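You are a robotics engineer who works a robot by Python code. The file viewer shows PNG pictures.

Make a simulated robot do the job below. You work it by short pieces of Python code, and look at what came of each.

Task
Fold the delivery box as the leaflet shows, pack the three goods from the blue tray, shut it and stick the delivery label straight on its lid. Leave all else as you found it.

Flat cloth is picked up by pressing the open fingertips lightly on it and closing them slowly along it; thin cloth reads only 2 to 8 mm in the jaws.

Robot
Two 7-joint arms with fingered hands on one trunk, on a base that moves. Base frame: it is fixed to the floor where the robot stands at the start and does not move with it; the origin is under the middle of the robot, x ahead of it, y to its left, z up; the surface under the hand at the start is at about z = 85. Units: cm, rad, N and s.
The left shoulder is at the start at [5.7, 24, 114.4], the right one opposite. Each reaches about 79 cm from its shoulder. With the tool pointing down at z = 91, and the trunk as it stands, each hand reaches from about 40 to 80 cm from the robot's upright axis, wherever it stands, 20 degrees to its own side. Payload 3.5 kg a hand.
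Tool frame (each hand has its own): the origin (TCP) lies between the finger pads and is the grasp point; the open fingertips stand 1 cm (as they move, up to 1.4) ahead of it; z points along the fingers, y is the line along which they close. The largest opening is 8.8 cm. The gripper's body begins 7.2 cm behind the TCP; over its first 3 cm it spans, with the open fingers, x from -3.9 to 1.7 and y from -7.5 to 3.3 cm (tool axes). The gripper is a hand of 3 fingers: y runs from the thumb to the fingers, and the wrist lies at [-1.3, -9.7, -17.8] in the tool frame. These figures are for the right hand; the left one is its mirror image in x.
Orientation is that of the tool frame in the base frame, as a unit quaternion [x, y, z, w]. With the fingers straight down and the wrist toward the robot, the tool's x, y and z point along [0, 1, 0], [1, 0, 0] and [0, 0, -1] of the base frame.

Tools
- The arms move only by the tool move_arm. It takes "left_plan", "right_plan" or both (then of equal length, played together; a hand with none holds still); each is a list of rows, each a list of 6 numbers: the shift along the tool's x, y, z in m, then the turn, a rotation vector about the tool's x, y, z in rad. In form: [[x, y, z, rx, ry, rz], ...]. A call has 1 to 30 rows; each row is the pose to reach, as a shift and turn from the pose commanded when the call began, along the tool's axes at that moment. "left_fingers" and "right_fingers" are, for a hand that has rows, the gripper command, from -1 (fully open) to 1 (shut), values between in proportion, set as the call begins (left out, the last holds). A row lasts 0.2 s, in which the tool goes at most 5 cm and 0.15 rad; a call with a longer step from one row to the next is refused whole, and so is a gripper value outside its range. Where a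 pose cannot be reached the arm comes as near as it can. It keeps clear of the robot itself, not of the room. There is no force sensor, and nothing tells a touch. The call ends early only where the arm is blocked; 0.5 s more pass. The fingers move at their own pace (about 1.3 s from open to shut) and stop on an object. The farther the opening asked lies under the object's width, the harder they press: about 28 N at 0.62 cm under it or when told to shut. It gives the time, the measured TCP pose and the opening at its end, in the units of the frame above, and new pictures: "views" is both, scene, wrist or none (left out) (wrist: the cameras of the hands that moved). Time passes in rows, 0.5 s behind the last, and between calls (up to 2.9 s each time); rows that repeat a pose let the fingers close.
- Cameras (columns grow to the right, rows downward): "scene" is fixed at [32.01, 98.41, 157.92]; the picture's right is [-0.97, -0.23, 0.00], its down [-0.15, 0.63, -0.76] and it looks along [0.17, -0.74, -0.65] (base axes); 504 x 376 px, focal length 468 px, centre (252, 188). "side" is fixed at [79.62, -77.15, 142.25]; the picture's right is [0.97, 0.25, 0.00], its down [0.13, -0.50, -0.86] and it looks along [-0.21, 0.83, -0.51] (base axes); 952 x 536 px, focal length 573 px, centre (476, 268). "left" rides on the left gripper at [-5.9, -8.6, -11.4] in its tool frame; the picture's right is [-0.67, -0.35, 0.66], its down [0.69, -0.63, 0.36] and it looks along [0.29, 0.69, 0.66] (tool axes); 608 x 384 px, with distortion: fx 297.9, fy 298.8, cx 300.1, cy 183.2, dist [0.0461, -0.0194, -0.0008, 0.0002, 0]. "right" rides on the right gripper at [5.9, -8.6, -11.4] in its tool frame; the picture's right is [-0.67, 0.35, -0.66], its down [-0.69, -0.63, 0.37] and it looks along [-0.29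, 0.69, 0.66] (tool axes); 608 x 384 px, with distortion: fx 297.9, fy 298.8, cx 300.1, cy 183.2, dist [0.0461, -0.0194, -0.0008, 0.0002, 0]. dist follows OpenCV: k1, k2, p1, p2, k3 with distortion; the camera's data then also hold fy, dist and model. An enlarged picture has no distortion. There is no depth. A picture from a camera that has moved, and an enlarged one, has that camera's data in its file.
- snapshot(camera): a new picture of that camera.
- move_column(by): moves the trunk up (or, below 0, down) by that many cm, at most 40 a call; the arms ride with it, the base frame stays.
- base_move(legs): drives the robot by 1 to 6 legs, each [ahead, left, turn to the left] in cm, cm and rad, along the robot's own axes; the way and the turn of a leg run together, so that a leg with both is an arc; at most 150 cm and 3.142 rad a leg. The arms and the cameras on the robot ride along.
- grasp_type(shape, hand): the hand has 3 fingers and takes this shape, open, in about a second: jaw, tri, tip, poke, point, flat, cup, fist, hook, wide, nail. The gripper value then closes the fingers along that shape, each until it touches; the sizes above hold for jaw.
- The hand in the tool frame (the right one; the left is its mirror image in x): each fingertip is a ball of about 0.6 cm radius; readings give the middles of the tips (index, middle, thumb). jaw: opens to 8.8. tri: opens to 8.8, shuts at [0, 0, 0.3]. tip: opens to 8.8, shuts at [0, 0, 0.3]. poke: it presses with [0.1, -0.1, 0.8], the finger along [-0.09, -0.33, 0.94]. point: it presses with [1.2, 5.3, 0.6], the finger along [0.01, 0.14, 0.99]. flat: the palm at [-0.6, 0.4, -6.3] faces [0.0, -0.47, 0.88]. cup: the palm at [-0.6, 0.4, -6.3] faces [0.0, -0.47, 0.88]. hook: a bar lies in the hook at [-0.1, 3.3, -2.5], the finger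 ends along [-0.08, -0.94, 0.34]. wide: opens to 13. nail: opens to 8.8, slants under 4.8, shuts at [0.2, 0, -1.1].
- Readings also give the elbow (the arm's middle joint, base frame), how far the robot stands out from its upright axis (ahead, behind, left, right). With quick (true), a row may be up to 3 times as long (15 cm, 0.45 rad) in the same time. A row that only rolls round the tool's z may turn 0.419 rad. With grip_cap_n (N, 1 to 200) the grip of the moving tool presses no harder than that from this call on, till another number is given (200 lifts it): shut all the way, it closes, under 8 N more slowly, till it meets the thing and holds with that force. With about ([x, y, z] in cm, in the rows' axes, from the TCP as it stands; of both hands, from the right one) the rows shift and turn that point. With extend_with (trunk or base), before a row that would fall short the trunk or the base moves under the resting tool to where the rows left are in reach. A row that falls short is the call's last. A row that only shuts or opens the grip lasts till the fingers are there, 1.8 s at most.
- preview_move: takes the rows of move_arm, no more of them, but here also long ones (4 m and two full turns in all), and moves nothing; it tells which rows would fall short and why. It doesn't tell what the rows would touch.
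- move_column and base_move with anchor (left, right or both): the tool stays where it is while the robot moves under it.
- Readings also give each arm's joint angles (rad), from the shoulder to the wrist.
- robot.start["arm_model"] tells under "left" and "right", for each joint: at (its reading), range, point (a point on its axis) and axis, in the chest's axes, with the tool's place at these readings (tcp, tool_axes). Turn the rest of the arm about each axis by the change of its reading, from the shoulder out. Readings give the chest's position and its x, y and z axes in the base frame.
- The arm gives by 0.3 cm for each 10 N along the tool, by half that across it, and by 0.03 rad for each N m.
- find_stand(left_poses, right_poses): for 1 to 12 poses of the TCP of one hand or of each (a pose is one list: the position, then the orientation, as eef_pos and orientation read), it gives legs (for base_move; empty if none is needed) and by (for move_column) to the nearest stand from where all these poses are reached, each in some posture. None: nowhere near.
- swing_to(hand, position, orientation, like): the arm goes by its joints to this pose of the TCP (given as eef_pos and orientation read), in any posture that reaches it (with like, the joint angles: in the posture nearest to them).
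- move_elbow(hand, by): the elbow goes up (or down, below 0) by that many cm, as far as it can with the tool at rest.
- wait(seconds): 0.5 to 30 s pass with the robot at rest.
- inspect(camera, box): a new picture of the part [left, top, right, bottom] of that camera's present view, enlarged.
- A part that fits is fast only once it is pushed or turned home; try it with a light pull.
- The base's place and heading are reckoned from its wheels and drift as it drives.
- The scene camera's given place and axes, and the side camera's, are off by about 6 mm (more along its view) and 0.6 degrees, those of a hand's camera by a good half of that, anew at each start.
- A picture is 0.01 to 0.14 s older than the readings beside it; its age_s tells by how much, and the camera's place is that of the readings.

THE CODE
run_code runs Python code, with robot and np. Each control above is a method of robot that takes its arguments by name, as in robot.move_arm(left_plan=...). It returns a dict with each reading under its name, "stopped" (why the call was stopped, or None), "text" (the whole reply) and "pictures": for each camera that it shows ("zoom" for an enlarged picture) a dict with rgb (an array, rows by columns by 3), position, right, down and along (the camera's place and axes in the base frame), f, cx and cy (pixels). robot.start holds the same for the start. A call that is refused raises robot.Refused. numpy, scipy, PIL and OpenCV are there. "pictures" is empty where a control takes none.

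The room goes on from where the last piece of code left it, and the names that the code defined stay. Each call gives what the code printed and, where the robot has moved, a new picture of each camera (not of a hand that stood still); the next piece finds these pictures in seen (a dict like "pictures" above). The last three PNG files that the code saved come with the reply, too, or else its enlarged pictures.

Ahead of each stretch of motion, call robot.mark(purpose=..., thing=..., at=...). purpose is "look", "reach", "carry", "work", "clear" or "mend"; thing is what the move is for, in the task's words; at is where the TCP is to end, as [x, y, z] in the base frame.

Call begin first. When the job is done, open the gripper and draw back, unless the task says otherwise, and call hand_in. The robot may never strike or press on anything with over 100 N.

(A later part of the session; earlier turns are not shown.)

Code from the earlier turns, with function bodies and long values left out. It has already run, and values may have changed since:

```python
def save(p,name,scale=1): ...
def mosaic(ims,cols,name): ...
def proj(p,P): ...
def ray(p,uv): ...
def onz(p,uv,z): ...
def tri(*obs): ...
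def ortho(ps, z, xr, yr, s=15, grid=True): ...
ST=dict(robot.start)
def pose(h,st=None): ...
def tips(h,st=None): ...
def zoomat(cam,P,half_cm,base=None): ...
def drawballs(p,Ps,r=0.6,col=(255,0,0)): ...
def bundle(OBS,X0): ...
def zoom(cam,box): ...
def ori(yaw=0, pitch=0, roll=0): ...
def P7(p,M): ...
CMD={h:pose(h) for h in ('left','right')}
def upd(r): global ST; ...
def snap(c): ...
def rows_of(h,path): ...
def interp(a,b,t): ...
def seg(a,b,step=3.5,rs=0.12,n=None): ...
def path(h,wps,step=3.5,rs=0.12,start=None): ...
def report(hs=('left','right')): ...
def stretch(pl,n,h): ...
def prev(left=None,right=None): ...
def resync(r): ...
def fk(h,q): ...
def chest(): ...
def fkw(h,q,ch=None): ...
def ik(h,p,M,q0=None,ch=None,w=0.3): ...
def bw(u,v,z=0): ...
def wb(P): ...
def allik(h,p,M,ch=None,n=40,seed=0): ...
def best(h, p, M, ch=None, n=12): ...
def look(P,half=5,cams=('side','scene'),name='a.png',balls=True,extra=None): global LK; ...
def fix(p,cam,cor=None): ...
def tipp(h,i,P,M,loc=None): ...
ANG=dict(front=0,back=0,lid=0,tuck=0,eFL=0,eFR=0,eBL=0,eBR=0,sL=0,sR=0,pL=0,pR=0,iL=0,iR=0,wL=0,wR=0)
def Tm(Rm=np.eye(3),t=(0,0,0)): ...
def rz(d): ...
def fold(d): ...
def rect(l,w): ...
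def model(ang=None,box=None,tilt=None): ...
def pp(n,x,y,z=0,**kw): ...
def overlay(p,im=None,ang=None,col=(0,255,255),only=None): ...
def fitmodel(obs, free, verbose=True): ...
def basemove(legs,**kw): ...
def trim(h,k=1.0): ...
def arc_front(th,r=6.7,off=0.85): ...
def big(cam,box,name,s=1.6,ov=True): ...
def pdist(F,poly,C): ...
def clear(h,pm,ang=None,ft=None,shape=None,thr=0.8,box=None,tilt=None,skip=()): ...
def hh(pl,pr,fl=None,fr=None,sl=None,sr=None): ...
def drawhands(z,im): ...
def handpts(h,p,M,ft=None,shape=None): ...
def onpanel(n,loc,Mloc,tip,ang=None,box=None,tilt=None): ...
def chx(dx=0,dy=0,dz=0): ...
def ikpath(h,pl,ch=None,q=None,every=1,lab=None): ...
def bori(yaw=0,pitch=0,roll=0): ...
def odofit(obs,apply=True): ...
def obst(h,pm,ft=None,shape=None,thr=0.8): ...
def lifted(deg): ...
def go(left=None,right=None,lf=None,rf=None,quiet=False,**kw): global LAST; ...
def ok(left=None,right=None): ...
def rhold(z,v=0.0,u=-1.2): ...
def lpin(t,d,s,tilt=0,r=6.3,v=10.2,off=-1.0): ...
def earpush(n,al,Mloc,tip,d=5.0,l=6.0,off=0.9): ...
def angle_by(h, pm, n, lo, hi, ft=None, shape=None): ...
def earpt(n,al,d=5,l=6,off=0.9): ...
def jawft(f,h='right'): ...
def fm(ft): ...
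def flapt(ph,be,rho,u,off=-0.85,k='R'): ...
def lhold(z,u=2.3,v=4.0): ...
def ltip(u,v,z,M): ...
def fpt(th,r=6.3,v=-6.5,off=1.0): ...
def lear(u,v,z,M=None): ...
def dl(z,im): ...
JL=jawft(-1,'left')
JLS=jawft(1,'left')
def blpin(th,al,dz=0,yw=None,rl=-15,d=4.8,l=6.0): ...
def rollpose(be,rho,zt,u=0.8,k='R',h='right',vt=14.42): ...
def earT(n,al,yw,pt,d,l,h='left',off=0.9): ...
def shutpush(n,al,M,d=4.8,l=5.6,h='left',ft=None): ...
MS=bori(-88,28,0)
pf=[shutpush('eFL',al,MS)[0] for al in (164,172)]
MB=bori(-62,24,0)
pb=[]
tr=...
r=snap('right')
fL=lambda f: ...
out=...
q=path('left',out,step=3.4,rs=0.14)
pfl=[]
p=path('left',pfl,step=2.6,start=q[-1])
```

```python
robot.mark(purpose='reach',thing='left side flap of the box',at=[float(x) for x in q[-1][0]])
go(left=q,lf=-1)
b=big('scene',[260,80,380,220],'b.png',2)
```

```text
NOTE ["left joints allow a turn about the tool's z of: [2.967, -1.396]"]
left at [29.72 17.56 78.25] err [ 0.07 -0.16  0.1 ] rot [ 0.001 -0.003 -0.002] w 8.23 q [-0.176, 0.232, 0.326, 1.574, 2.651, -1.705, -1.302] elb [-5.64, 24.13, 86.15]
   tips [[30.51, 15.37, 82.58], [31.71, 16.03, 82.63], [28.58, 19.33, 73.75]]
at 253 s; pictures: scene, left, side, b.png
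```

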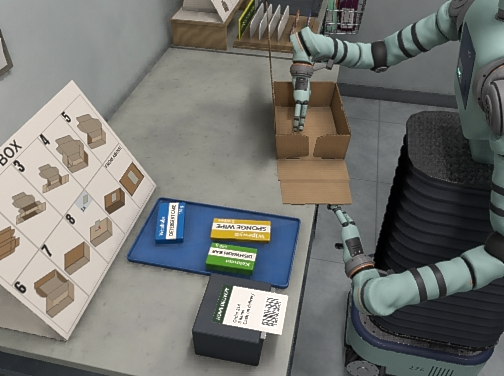

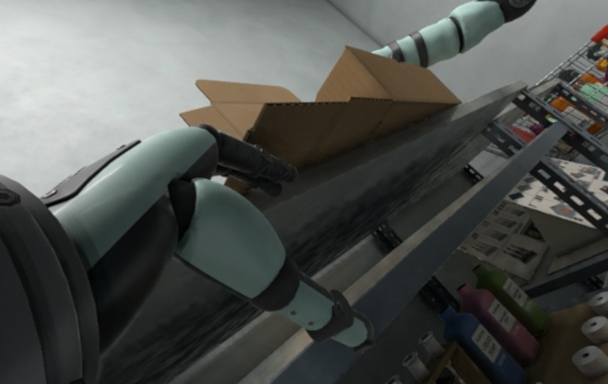

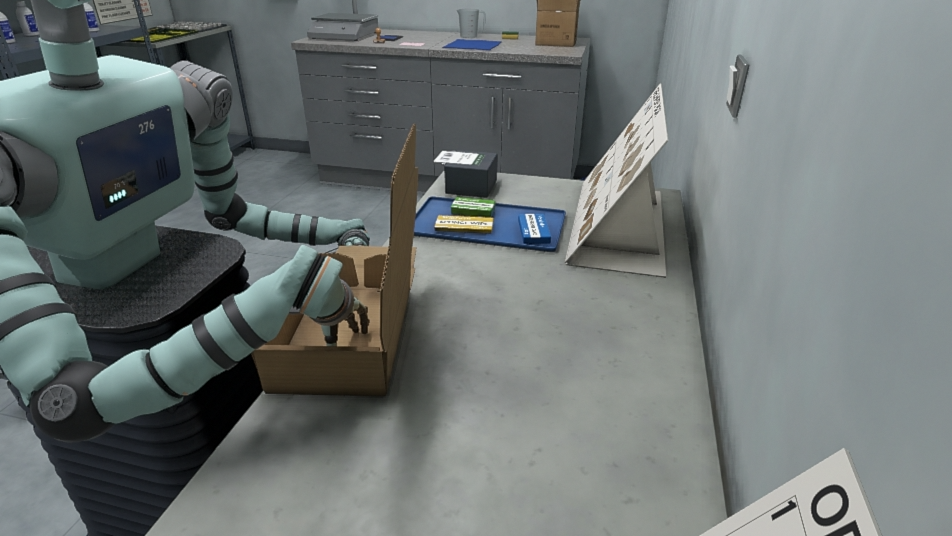

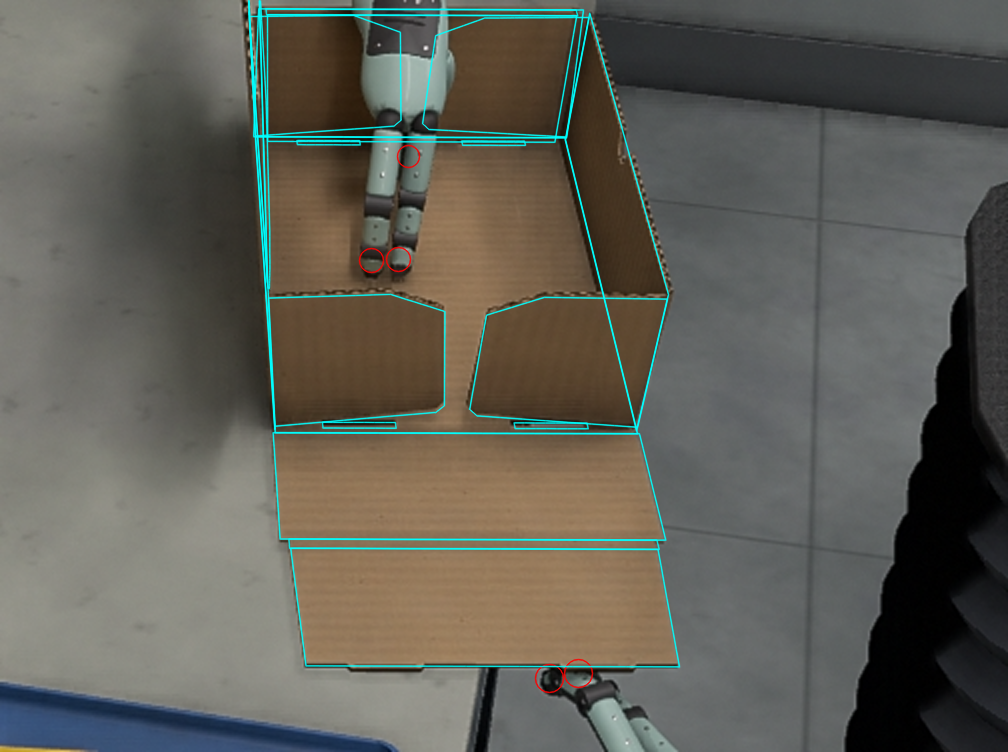

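```python
for ph,be,rho,u,yw,pt in [(90,27,6.3,-0.3,-90,53),(90,42,6.3,-0.3,-90,52),(90,57,6.1,-0.3,-90,51),(90,72,5.8,-0.3,-90,49),(90,87,5.6,-0.3,-90,46.5)]:
    pfl.append(tipp('left',0,flapt(ph,be,rho,u,-0.88,'L'),bori(yw,pt),fL(-1)))
    print(np.round(wb(pfl[-1][0]+pfl[-1][1]@JL[2]),1),clear('left',pfl[-1],ang=dict(sL=ph,pL=be/2,iL=be/2),ft=JL,thr=0.6,skip=('iL',)),obst('left',pfl[-1],JL,thr=2),hh(pfl[-1],pose('right'),JL))
p=path('left',pfl[:6],step=2.8); p+=path('left',pfl[6:],step=1.7,start=p[-1]); print(len(p))
if ok(left=p):
    robot.mark(purpose='work',thing='left side wall and inner panel of the box',at=[float(x) for x in p[-1][0]])
    go(left=p)
ANG.update(sL=90,pL=43,iL=43,eFL=92,eBL=92)
b=big('scene',[260,80,380,220],'b.png',2)
r=snap('right'); save(overlay(r,r['rgb'].copy()),'c.png',1.6)
a=big('side',[290,210,440,330],'a.png',1.3)
```

```text
[-0.5 17.4  6.7]   tip1/f0 13.3
[-0.5 16.   6.1]   tip1/f0 11.6
[-0.5 14.9  4.9] tip2-sL 0.5  tip1/f0 9.9
[-0.5 14.5  3.7] tip2-sL 0.1  tip1/f0 8.5
[-0.5 14.5  2.5] th-sL 0.5, tip2-sL 0.1  tip1/f0 7.3
17
every row is in reach
left fingertips at the last pose, as now bent (base frame): [[38.2, -3.3, 94.8], [39.6, -3.2, 94.8], [37.1, 3.5, 87.6]]
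NOTE ["left joints allow a turn about the tool's z of: [3.665, -1.745]"]
left at [37.79  0.3  91.4 ] err [-0.13 -0.    0.09] rot [-0.004 -0.001 -0.002] w 8.13 q [0.255, 0.424, -0.113, 1.974, 2.03, -1.286, -0.667] elb [8.67, 27.78, 87.47]
   tips [[38.14, -3.31, 94.87], [39.53, -3.2, 95.0], [37.03, 3.56, 87.73]]
at 261 s; pictures: scene, left, side, b.png, c.png, a.png
```

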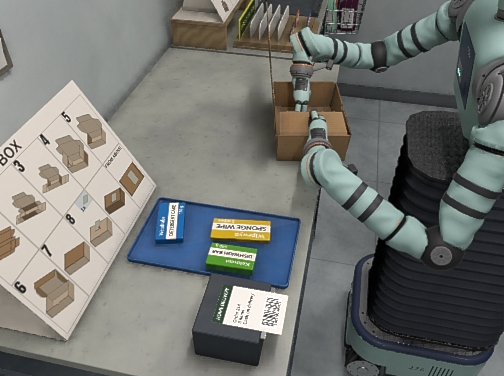

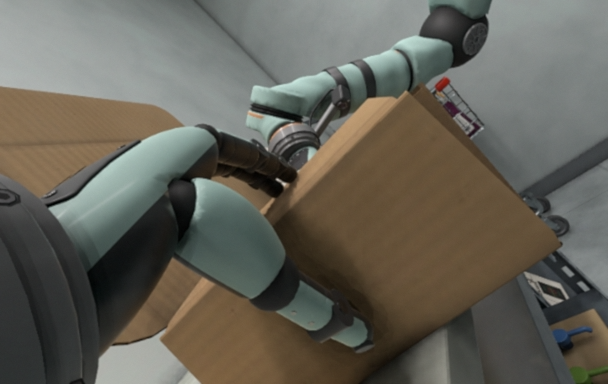

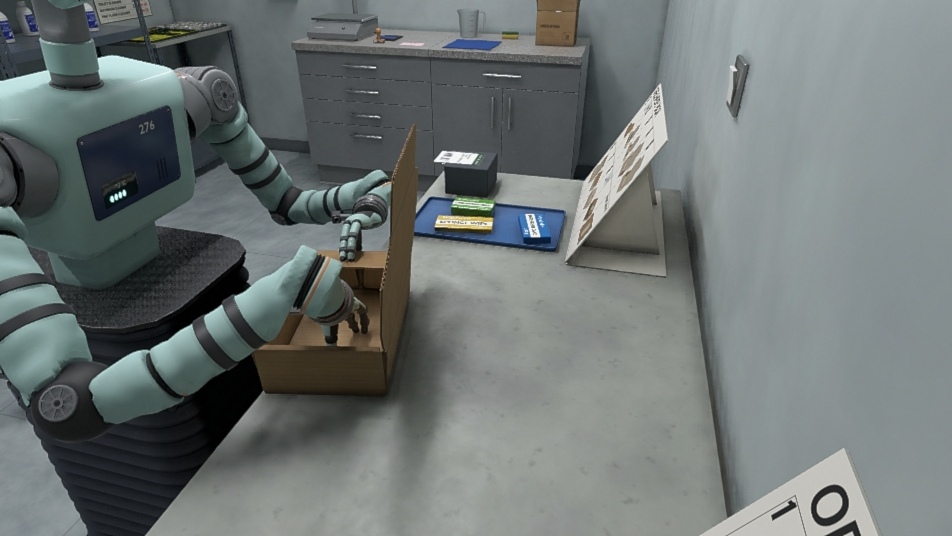

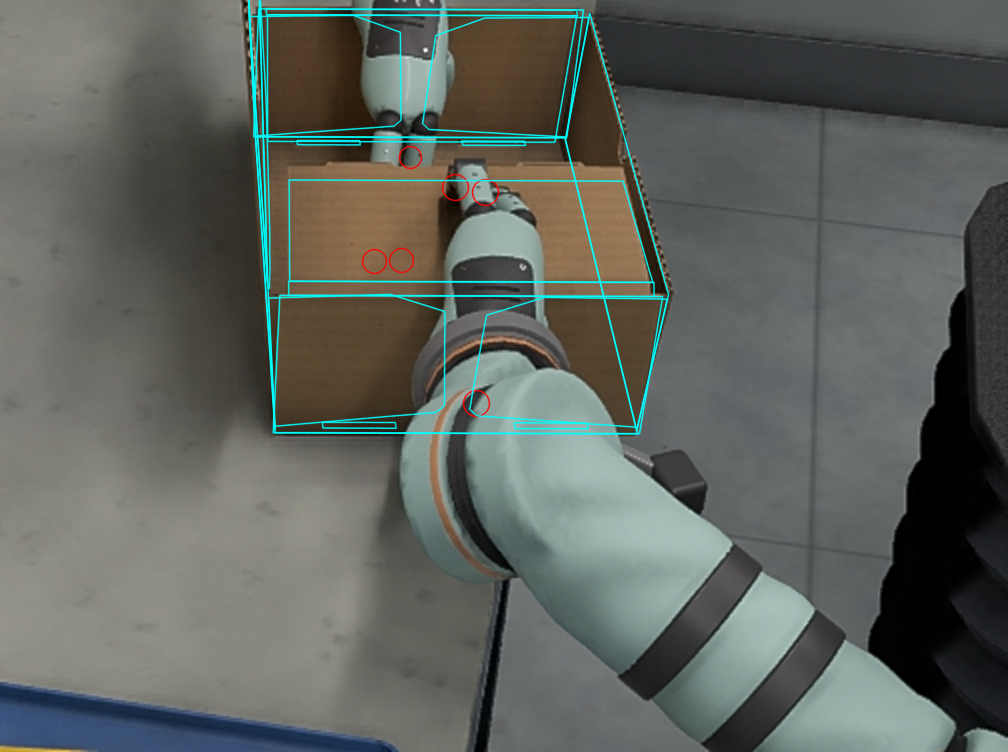

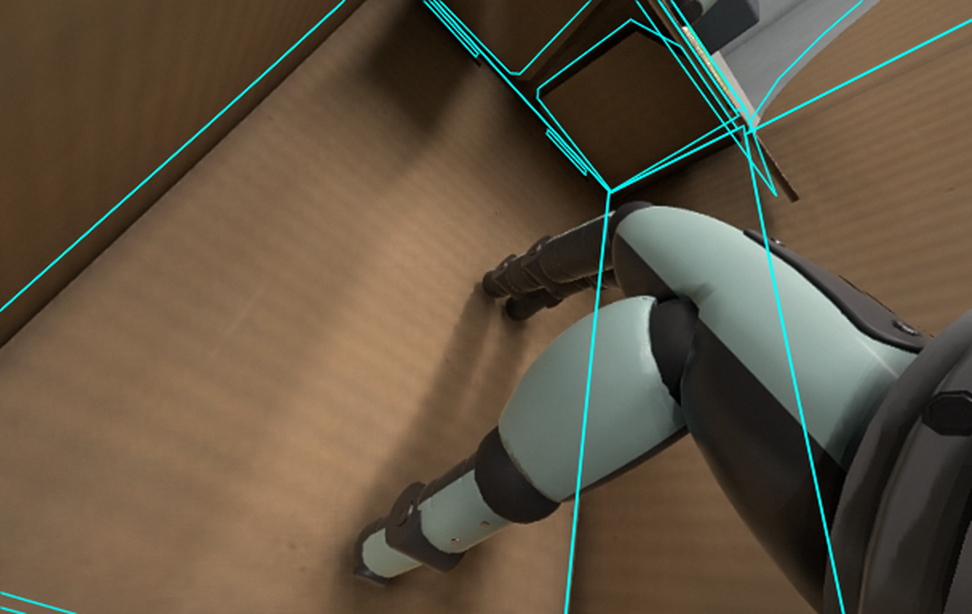

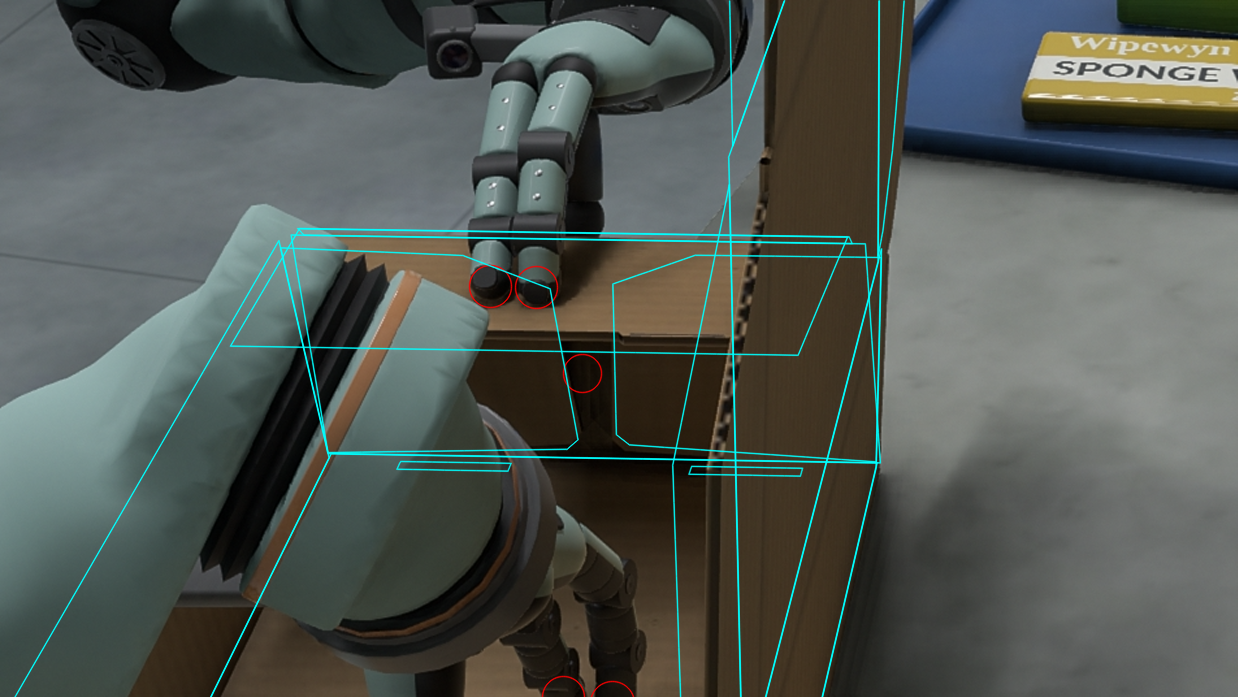

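```python
RP=[rollpose(*x,u=-0.1,k='L',h='left') for x in [(100,5.5,2.6),(114,5.3,3.0),(127,5.2,3.3),(138,5.1,3.5),(148,5.0,3.6),(157,4.9,3.6)]]
p1=path('left',[x[0] for x in RP[:4]],step=1.5,rs=0.13)
tg=(bw(0,13.35,3.5),bori(-90,-6))
p2=path('left',[x[0] for x in RP[4:]]+[(*tg,0.5)],step=1.5,rs=0.13,start=p1[-1])+[tg]*8
if ok(left=p1+p2):
    robot.mark(purpose='work',thing='left inner side panel of the box',at=[float(x) for x in tg[0]])
    go(left=p1,lf=0.1) and go(left=p2,lf=1)
ANG.update(pL=90,iL=90,eFL=90,eBL=90)
r=snap('right'); save(r,'c.png',1.6)
a=big('side',[290,210,440,330],'a.png',1.3,ov=False)
```

```text
every row is in reach
left fingertips at the last pose, as now bent (base frame): [[38.3, -1.5, 87.9], [39.9, -2.1, 87.9], [36.7, 7.3, 89.1]]
NOTE ["left joints allow a turn about the tool's z of: [4.189, -1.92]"]
left at [37.96  0.76 89.74] err [-0.02 -0.13  0.07] rot [-0.004 -0.002 -0.   ] w 4.78 q [0.534, 0.656, -0.365, 2.072, 1.712, -1.485, -0.049] elb [16.48, 32.28, 93.39]
   tips [[38.24, -2.67, 90.2], [39.65, -2.23, 90.34], [37.44, 2.93, 88.98]]
NOTE ["left joints allow a turn about the tool's z of: [1.92, -1.396]"]
left at [37.89  2.43 88.97] err [-0.   -0.13  0.27] rot [-0.006 -0.004 -0.004] w 3.15 q [0.777, 0.754, -0.593, 2.047, 1.738, -1.714, 0.267] elb [22.01, 33.1, 98.47]
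   tips [[38.01, -0.19, 88.45], [39.28, 0.07, 88.37], [37.55, 3.83, 88.98]]
at 269 s; pictures: scene, left, side, c.png, a.png
```

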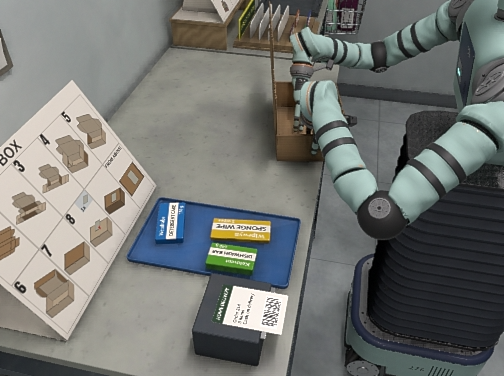

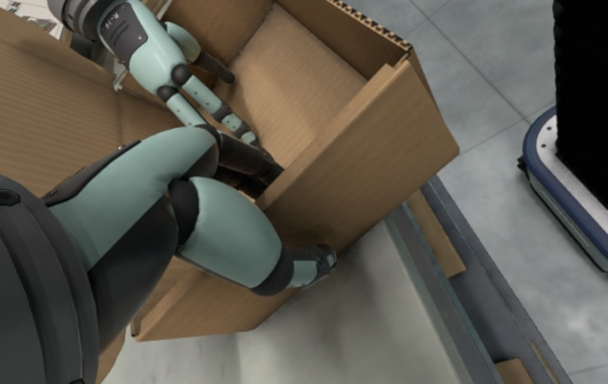

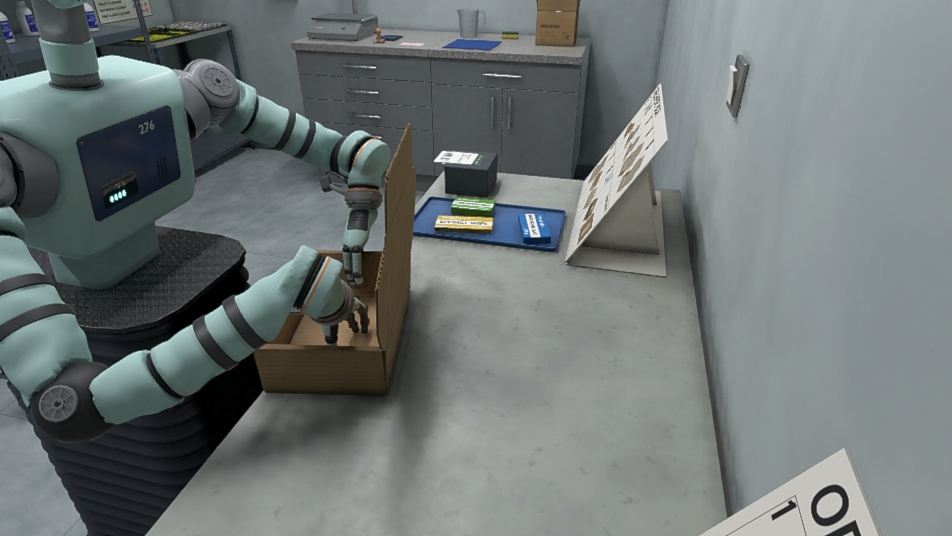

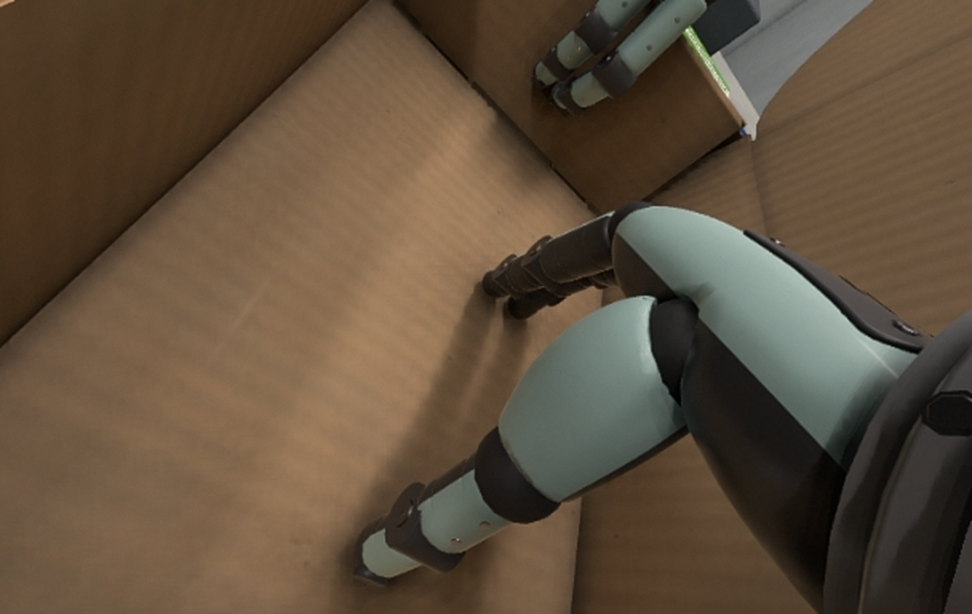

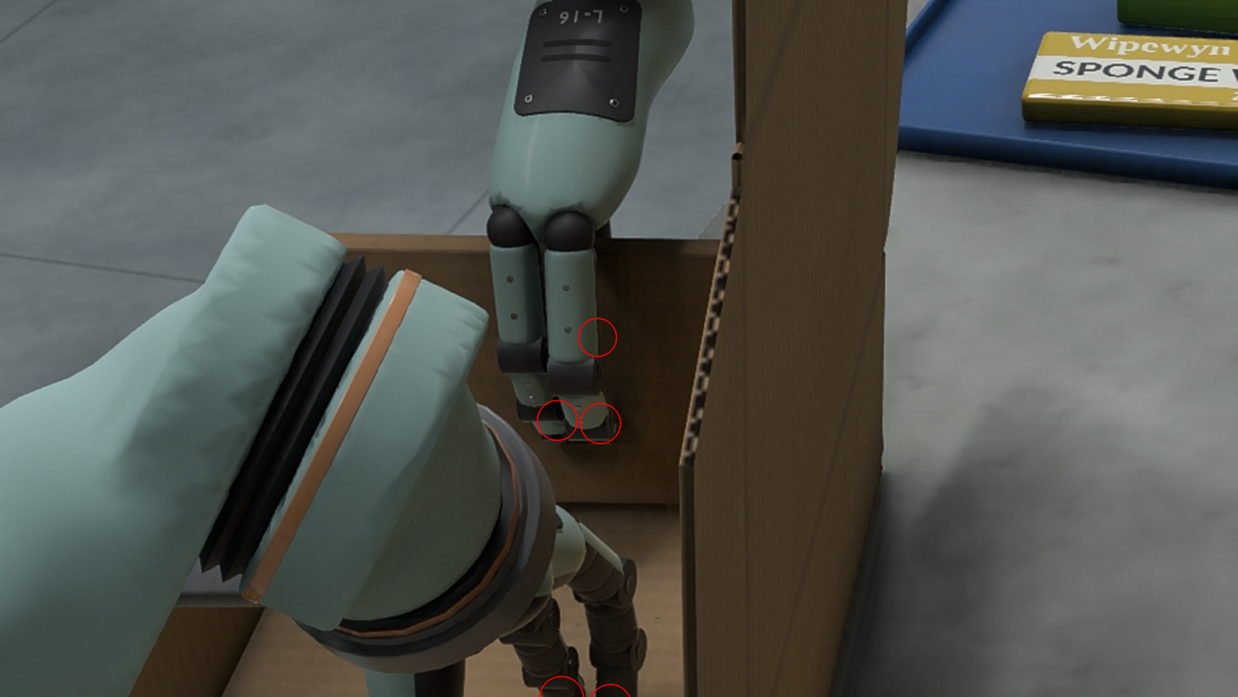

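```python
upd(robot.wait(seconds=1.5)); report(['left']); print(ST['left_fingertips'])
r=snap('right'); z=zoom('right',[220,0,500,170]); save(z,'c.png',1.6)
a=big('side',[290,210,440,330],'a.png',1.3,ov=False)
```

```text
left at [37.9   2.45 88.96] err [ 0.01 -0.11  0.26] rot [-0.004 -0.    -0.004] w 3.15 q [0.782, 0.754, -0.597, 2.044, 1.742, -1.717, 0.269] elb [22.46, 32.58, 98.47]
   tips [[38.02, -0.17, 88.44], [39.29, 0.09, 88.35], [37.56, 3.85, 88.98]]
[[-0.47, 2.62, 0.26], [0.83, 2.66, 0.34], [-0.02, -1.44, 0.13]]
at 273 s; pictures: scene, side, c.png, a.png
```

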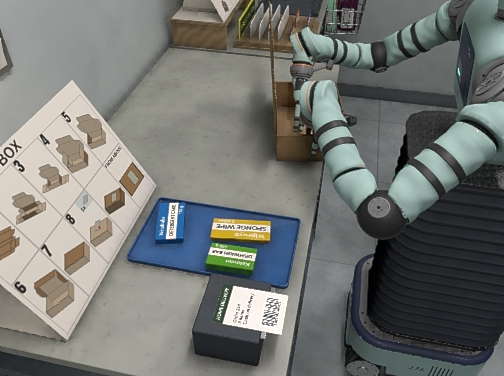

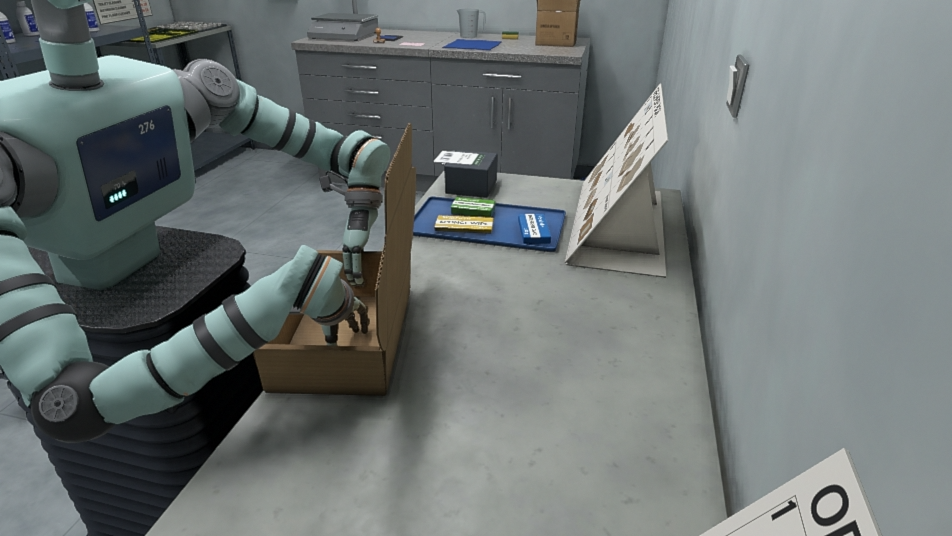

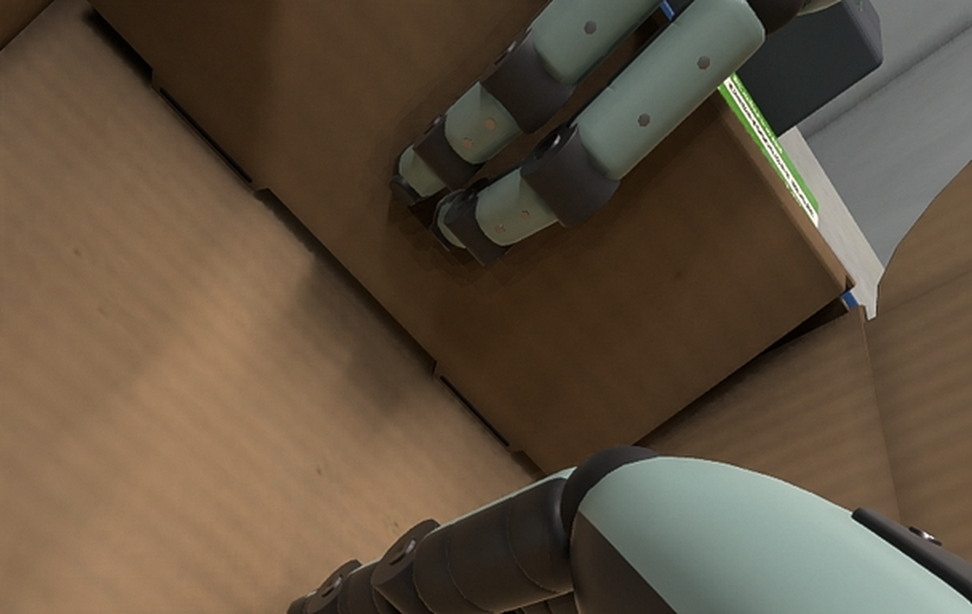

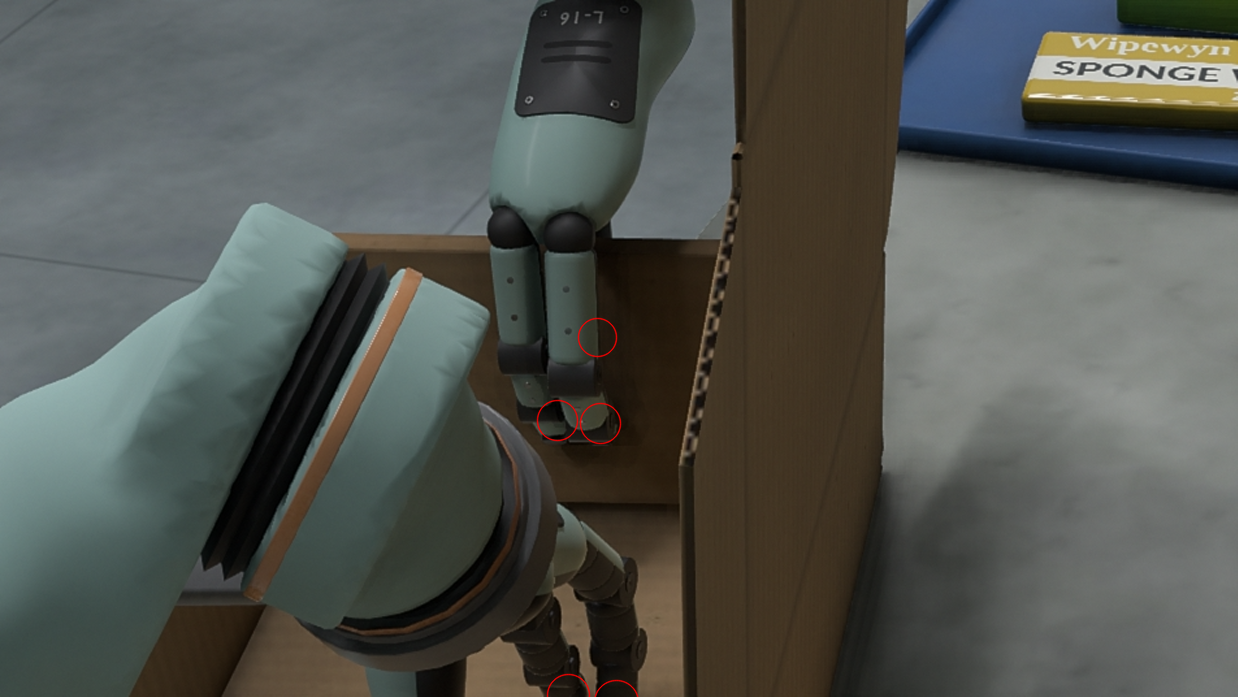

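```python
go(left=[CMD['left']]*5,lf=1,grip_cap_n=200); print(ST['left_fingertips'])
r=snap('right'); z=zoom('right',[220,0,500,170]); save(z,'c.png',1.6)
```

```text
NOTE ["left joints allow a turn about the tool's z of: [1.92, -1.396]"]
left at [37.91  2.46 88.95] err [ 0.02 -0.1   0.25] rot [-0.002  0.    -0.006] w 3.18 q [0.782, 0.754, -0.597, 2.046, 1.742, -1.717, 0.269] elb [21.99, 32.72, 97.88]
   tips [[38.02, -0.16, 88.42], [39.3, 0.1, 88.34], [37.57, 3.87, 88.97]]
[[-0.47, 2.62, 0.26], [0.83, 2.66, 0.34], [-0.02, -1.44, 0.13]]
at 276 s; pictures: scene, side, c.png
```

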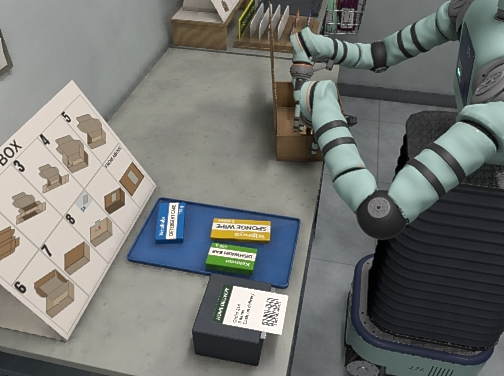

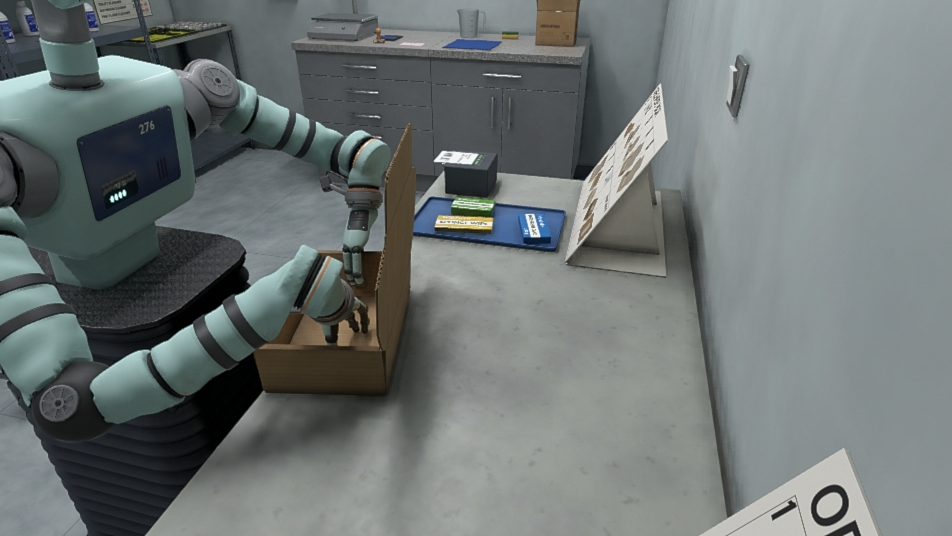

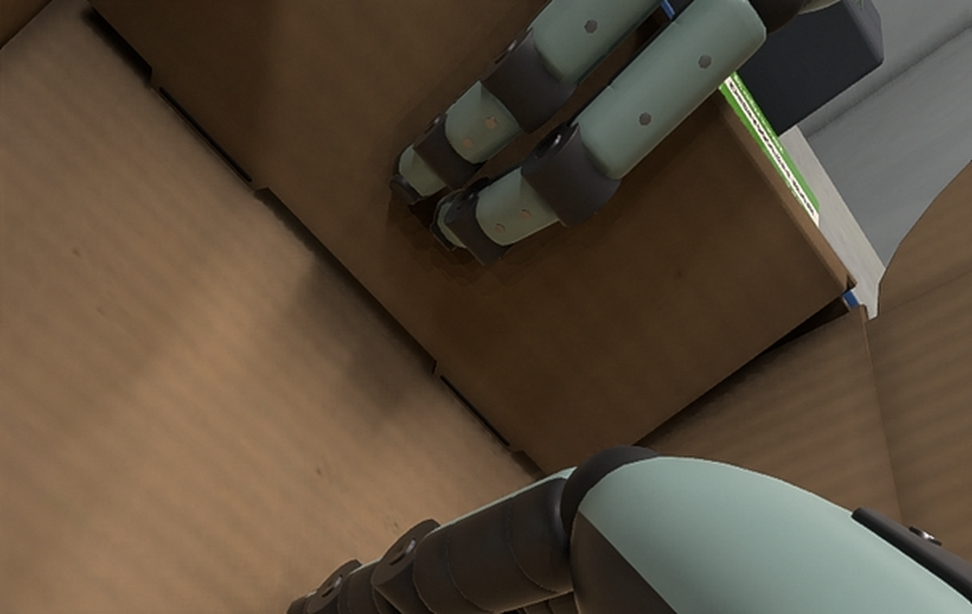

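```python
tg=(bw(0,13.95,3.15),bori(-90,-4))
go(left=seg(CMD['left'],tg,n=3)+[tg]*4,lf=1); print(ST['left_fingertips'])
r=snap('right'); z=zoom('right',[220,0,500,170]); save(z,'c.png',1.6)
```

```text
NOTE ["left joints allow a turn about the tool's z of: [4.363, -1.396]"]
left at [37.83  2.73 88.71] err [ 0.08 -0.41  0.36] rot [-0.007 -0.005  0.004] w 3.03 q [0.724, 0.75, -0.548, 2.061, 1.726, -1.693, 0.223] elb [20.86, 33.32, 97.61]
   tips [[37.97, 0.09, 88.29], [39.25, 0.36, 88.21], [37.6, 3.39, 88.73]]
[[-0.47, 2.62, 0.26], [0.83, 2.66, 0.34], [-0.07, -0.7, 0.02]]
at 281 s; pictures: scene, left, side, c.png
```

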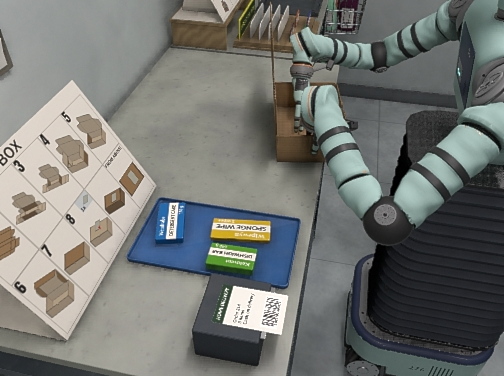

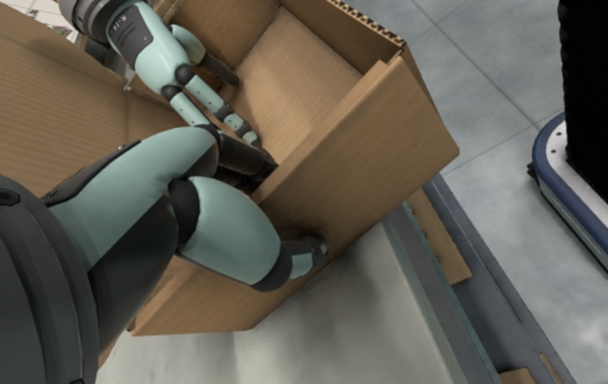

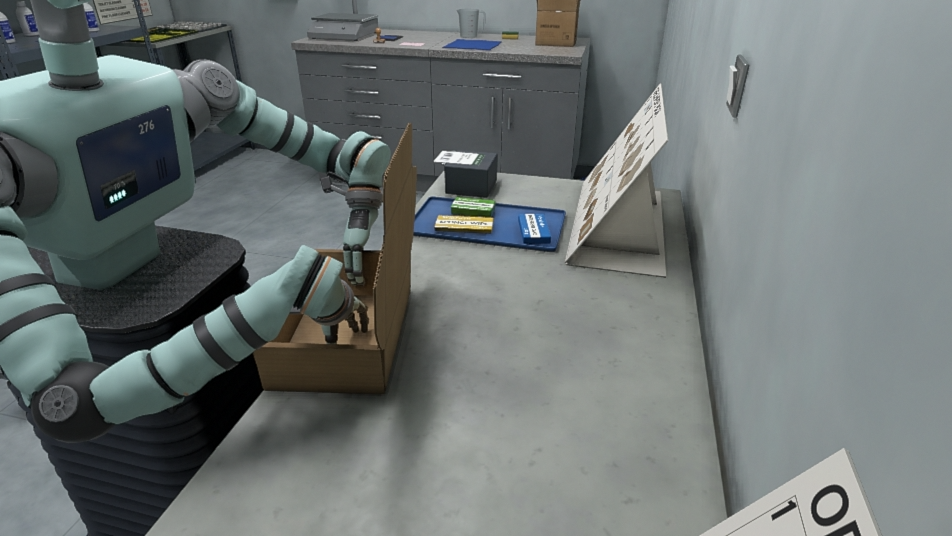

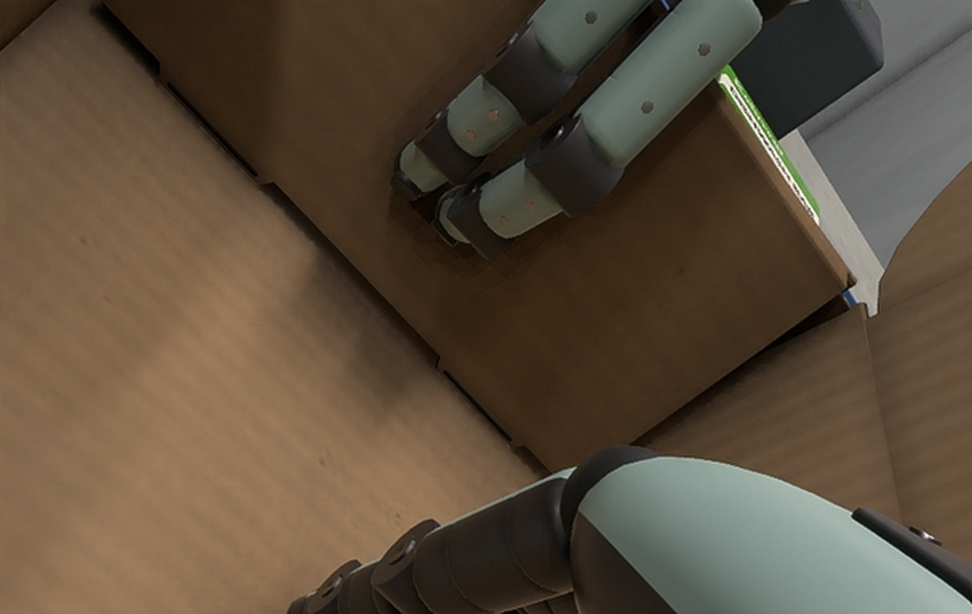

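```python
b=big('scene',[265,70,365,175],'b.png',2)
l=snap('left'); z2=zoom('left',[300,0,500,180]); save(z2,'a.png',1.8)
r=snap('right'); z=zoom('right',[380,0,500,130]); save(z,'c.png',2)
print(CMD['left'][0],pose('left')[0]); report()
```

```text
[37.754  3.145 88.35 ] [37.83  2.73 88.71]
left at [37.83  2.73 88.71] err [ 0.08 -0.41  0.36] rot [-0.007 -0.005  0.004] w 3.03 q [0.724, 0.75, -0.548, 2.061, 1.726, -1.693, 0.223] elb [20.86, 33.32, 97.61]
   tips [[37.97, 0.09, 88.29], [39.25, 0.36, 88.21], [37.6, 3.39, 88.73]]
right at [ 43.25 -14.78  86.19] err [-0.07  0.24  0.84] rot [ 0.043 -0.009 -0.002] w 8.19 q [0.803, 0.494, -0.476, 1.669, 1.829, -1.84, -0.206] elb [23.57, -41.32, 94.96]
   tips [[42.51, -9.93, 85.98], [43.72, -9.56, 85.84], [43.49, -19.84, 86.1]]
at 284 s; pictures: b.png, a.png, c.png
```

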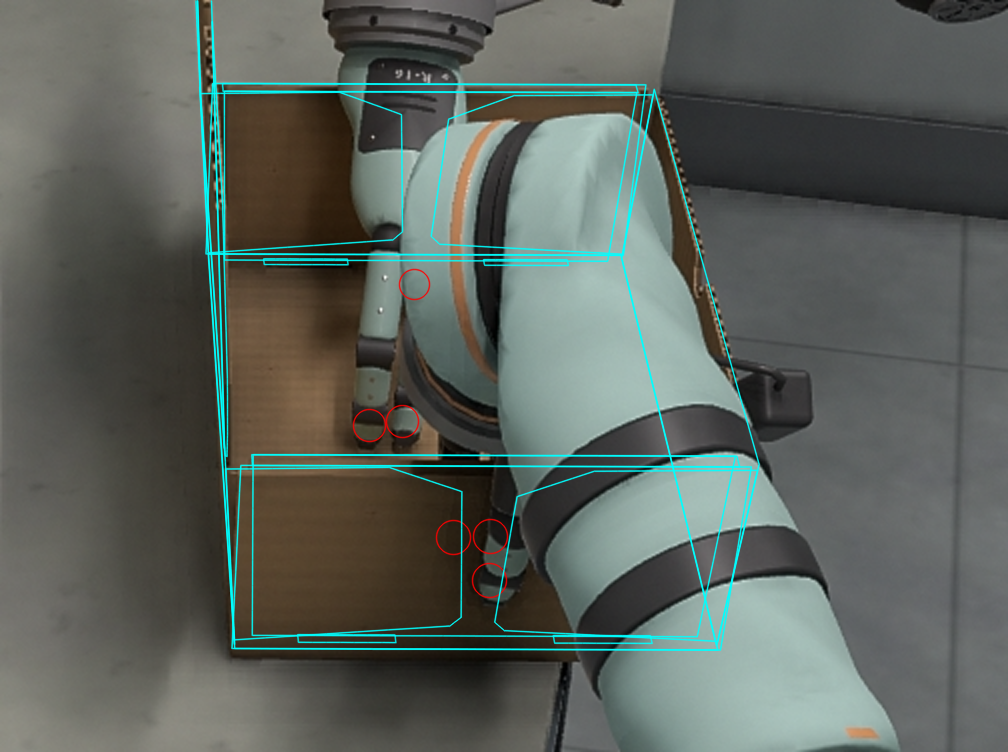

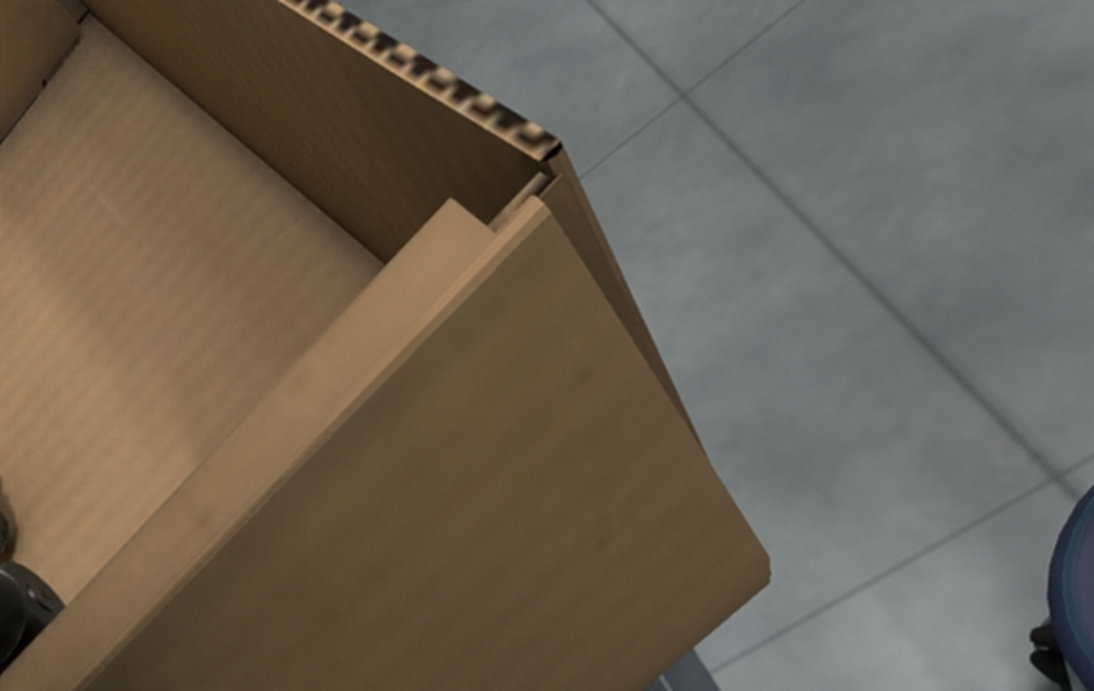

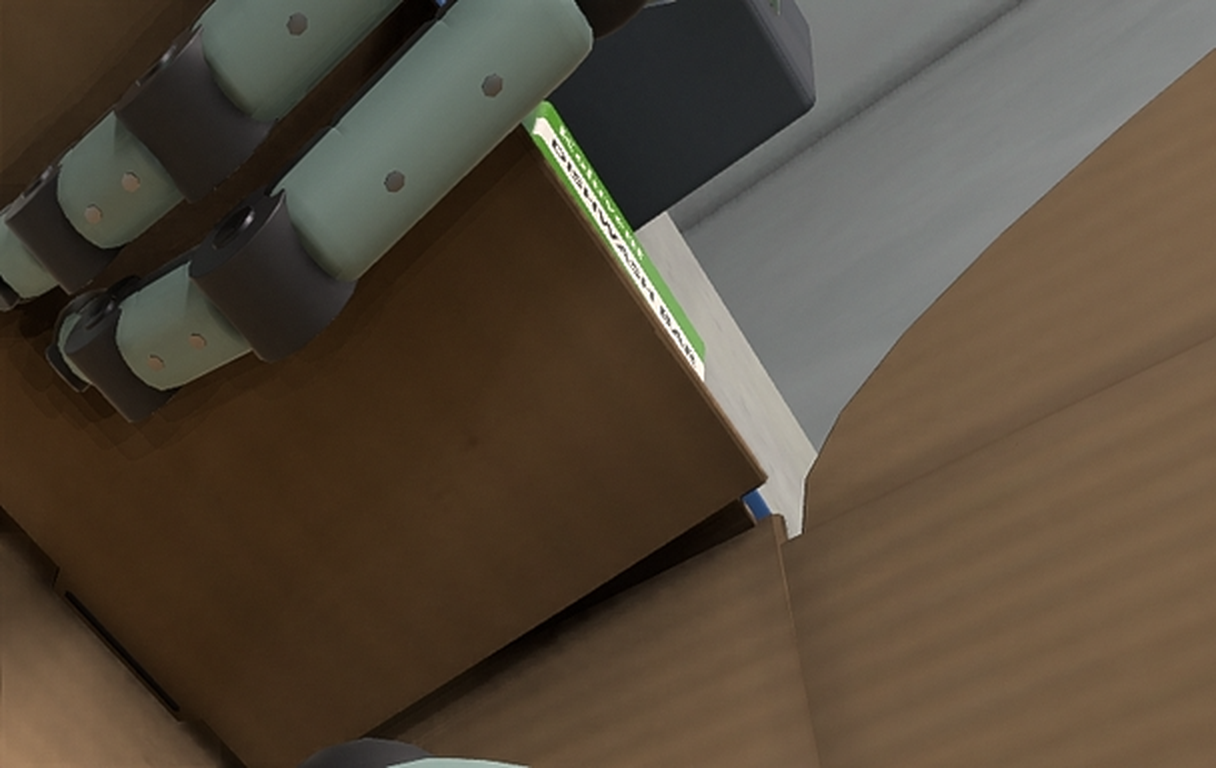

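```python
tg=(bw(0,13.7,3.9),bori(-90,-4))
go(left=seg(CMD['left'],tg,n=2)+[tg]*5,lf=1); print(ST['left_fingertips'])
r=snap('right'); z=zoom('right',[220,0,500,170]); save(z,'c.png',1.6)
```

```text
NOTE ["left joints allow a turn about the tool's z of: [4.363, -1.396]"]
left at [37.76  2.95 88.75] err [-0.05  0.05 -0.35] rot [ 0.005 -0.004  0.006] w 1.37 q [0.737, 0.757, -0.557, 2.065, 1.731, -1.702, 0.243] elb [21.17, 33.08, 97.84]
   tips [[37.4, 1.35, 88.36], [38.87, 1.56, 88.37], [37.56, 2.99, 88.92]]
[[-0.72, 1.5, 0.28], [0.76, 1.63, 0.26], [-0.18, -0.1, -0.16]]
at 288 s; pictures: scene, left, side, c.png
```

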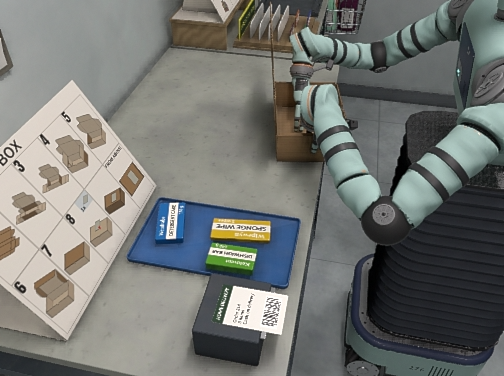

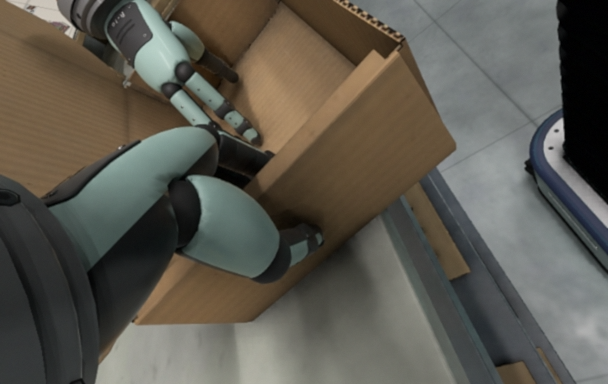

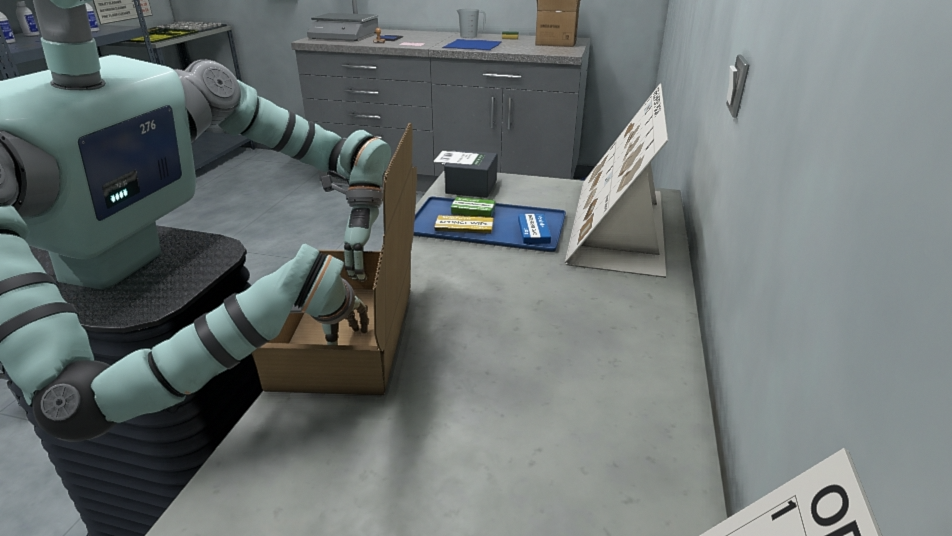

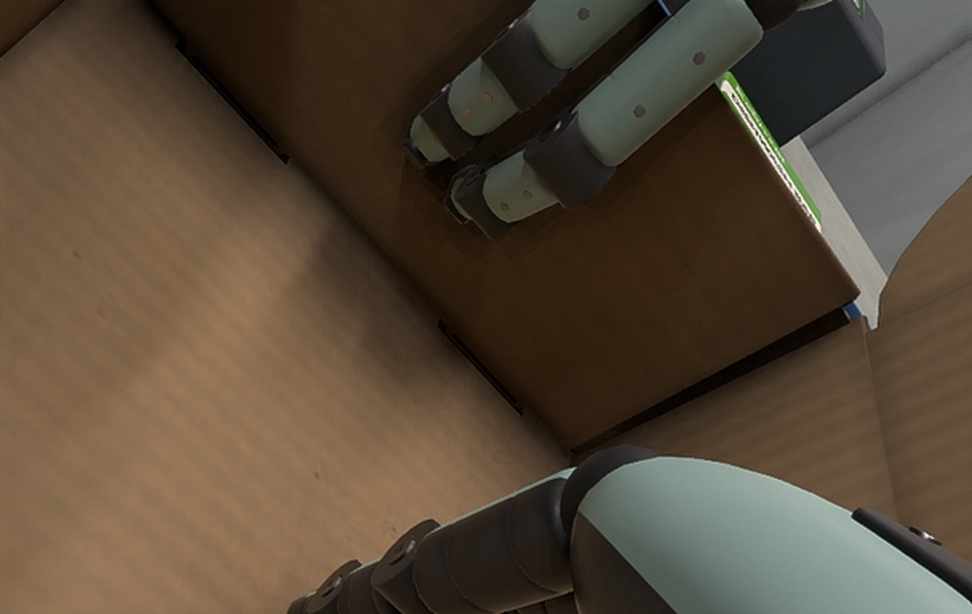

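```python
b=big('scene',[265,70,365,175],'b.png',2)
a=big('side',[200,150,480,430],'a.png',1.3)
```

```text
at 291 s; pictures: b.png, a.png
```

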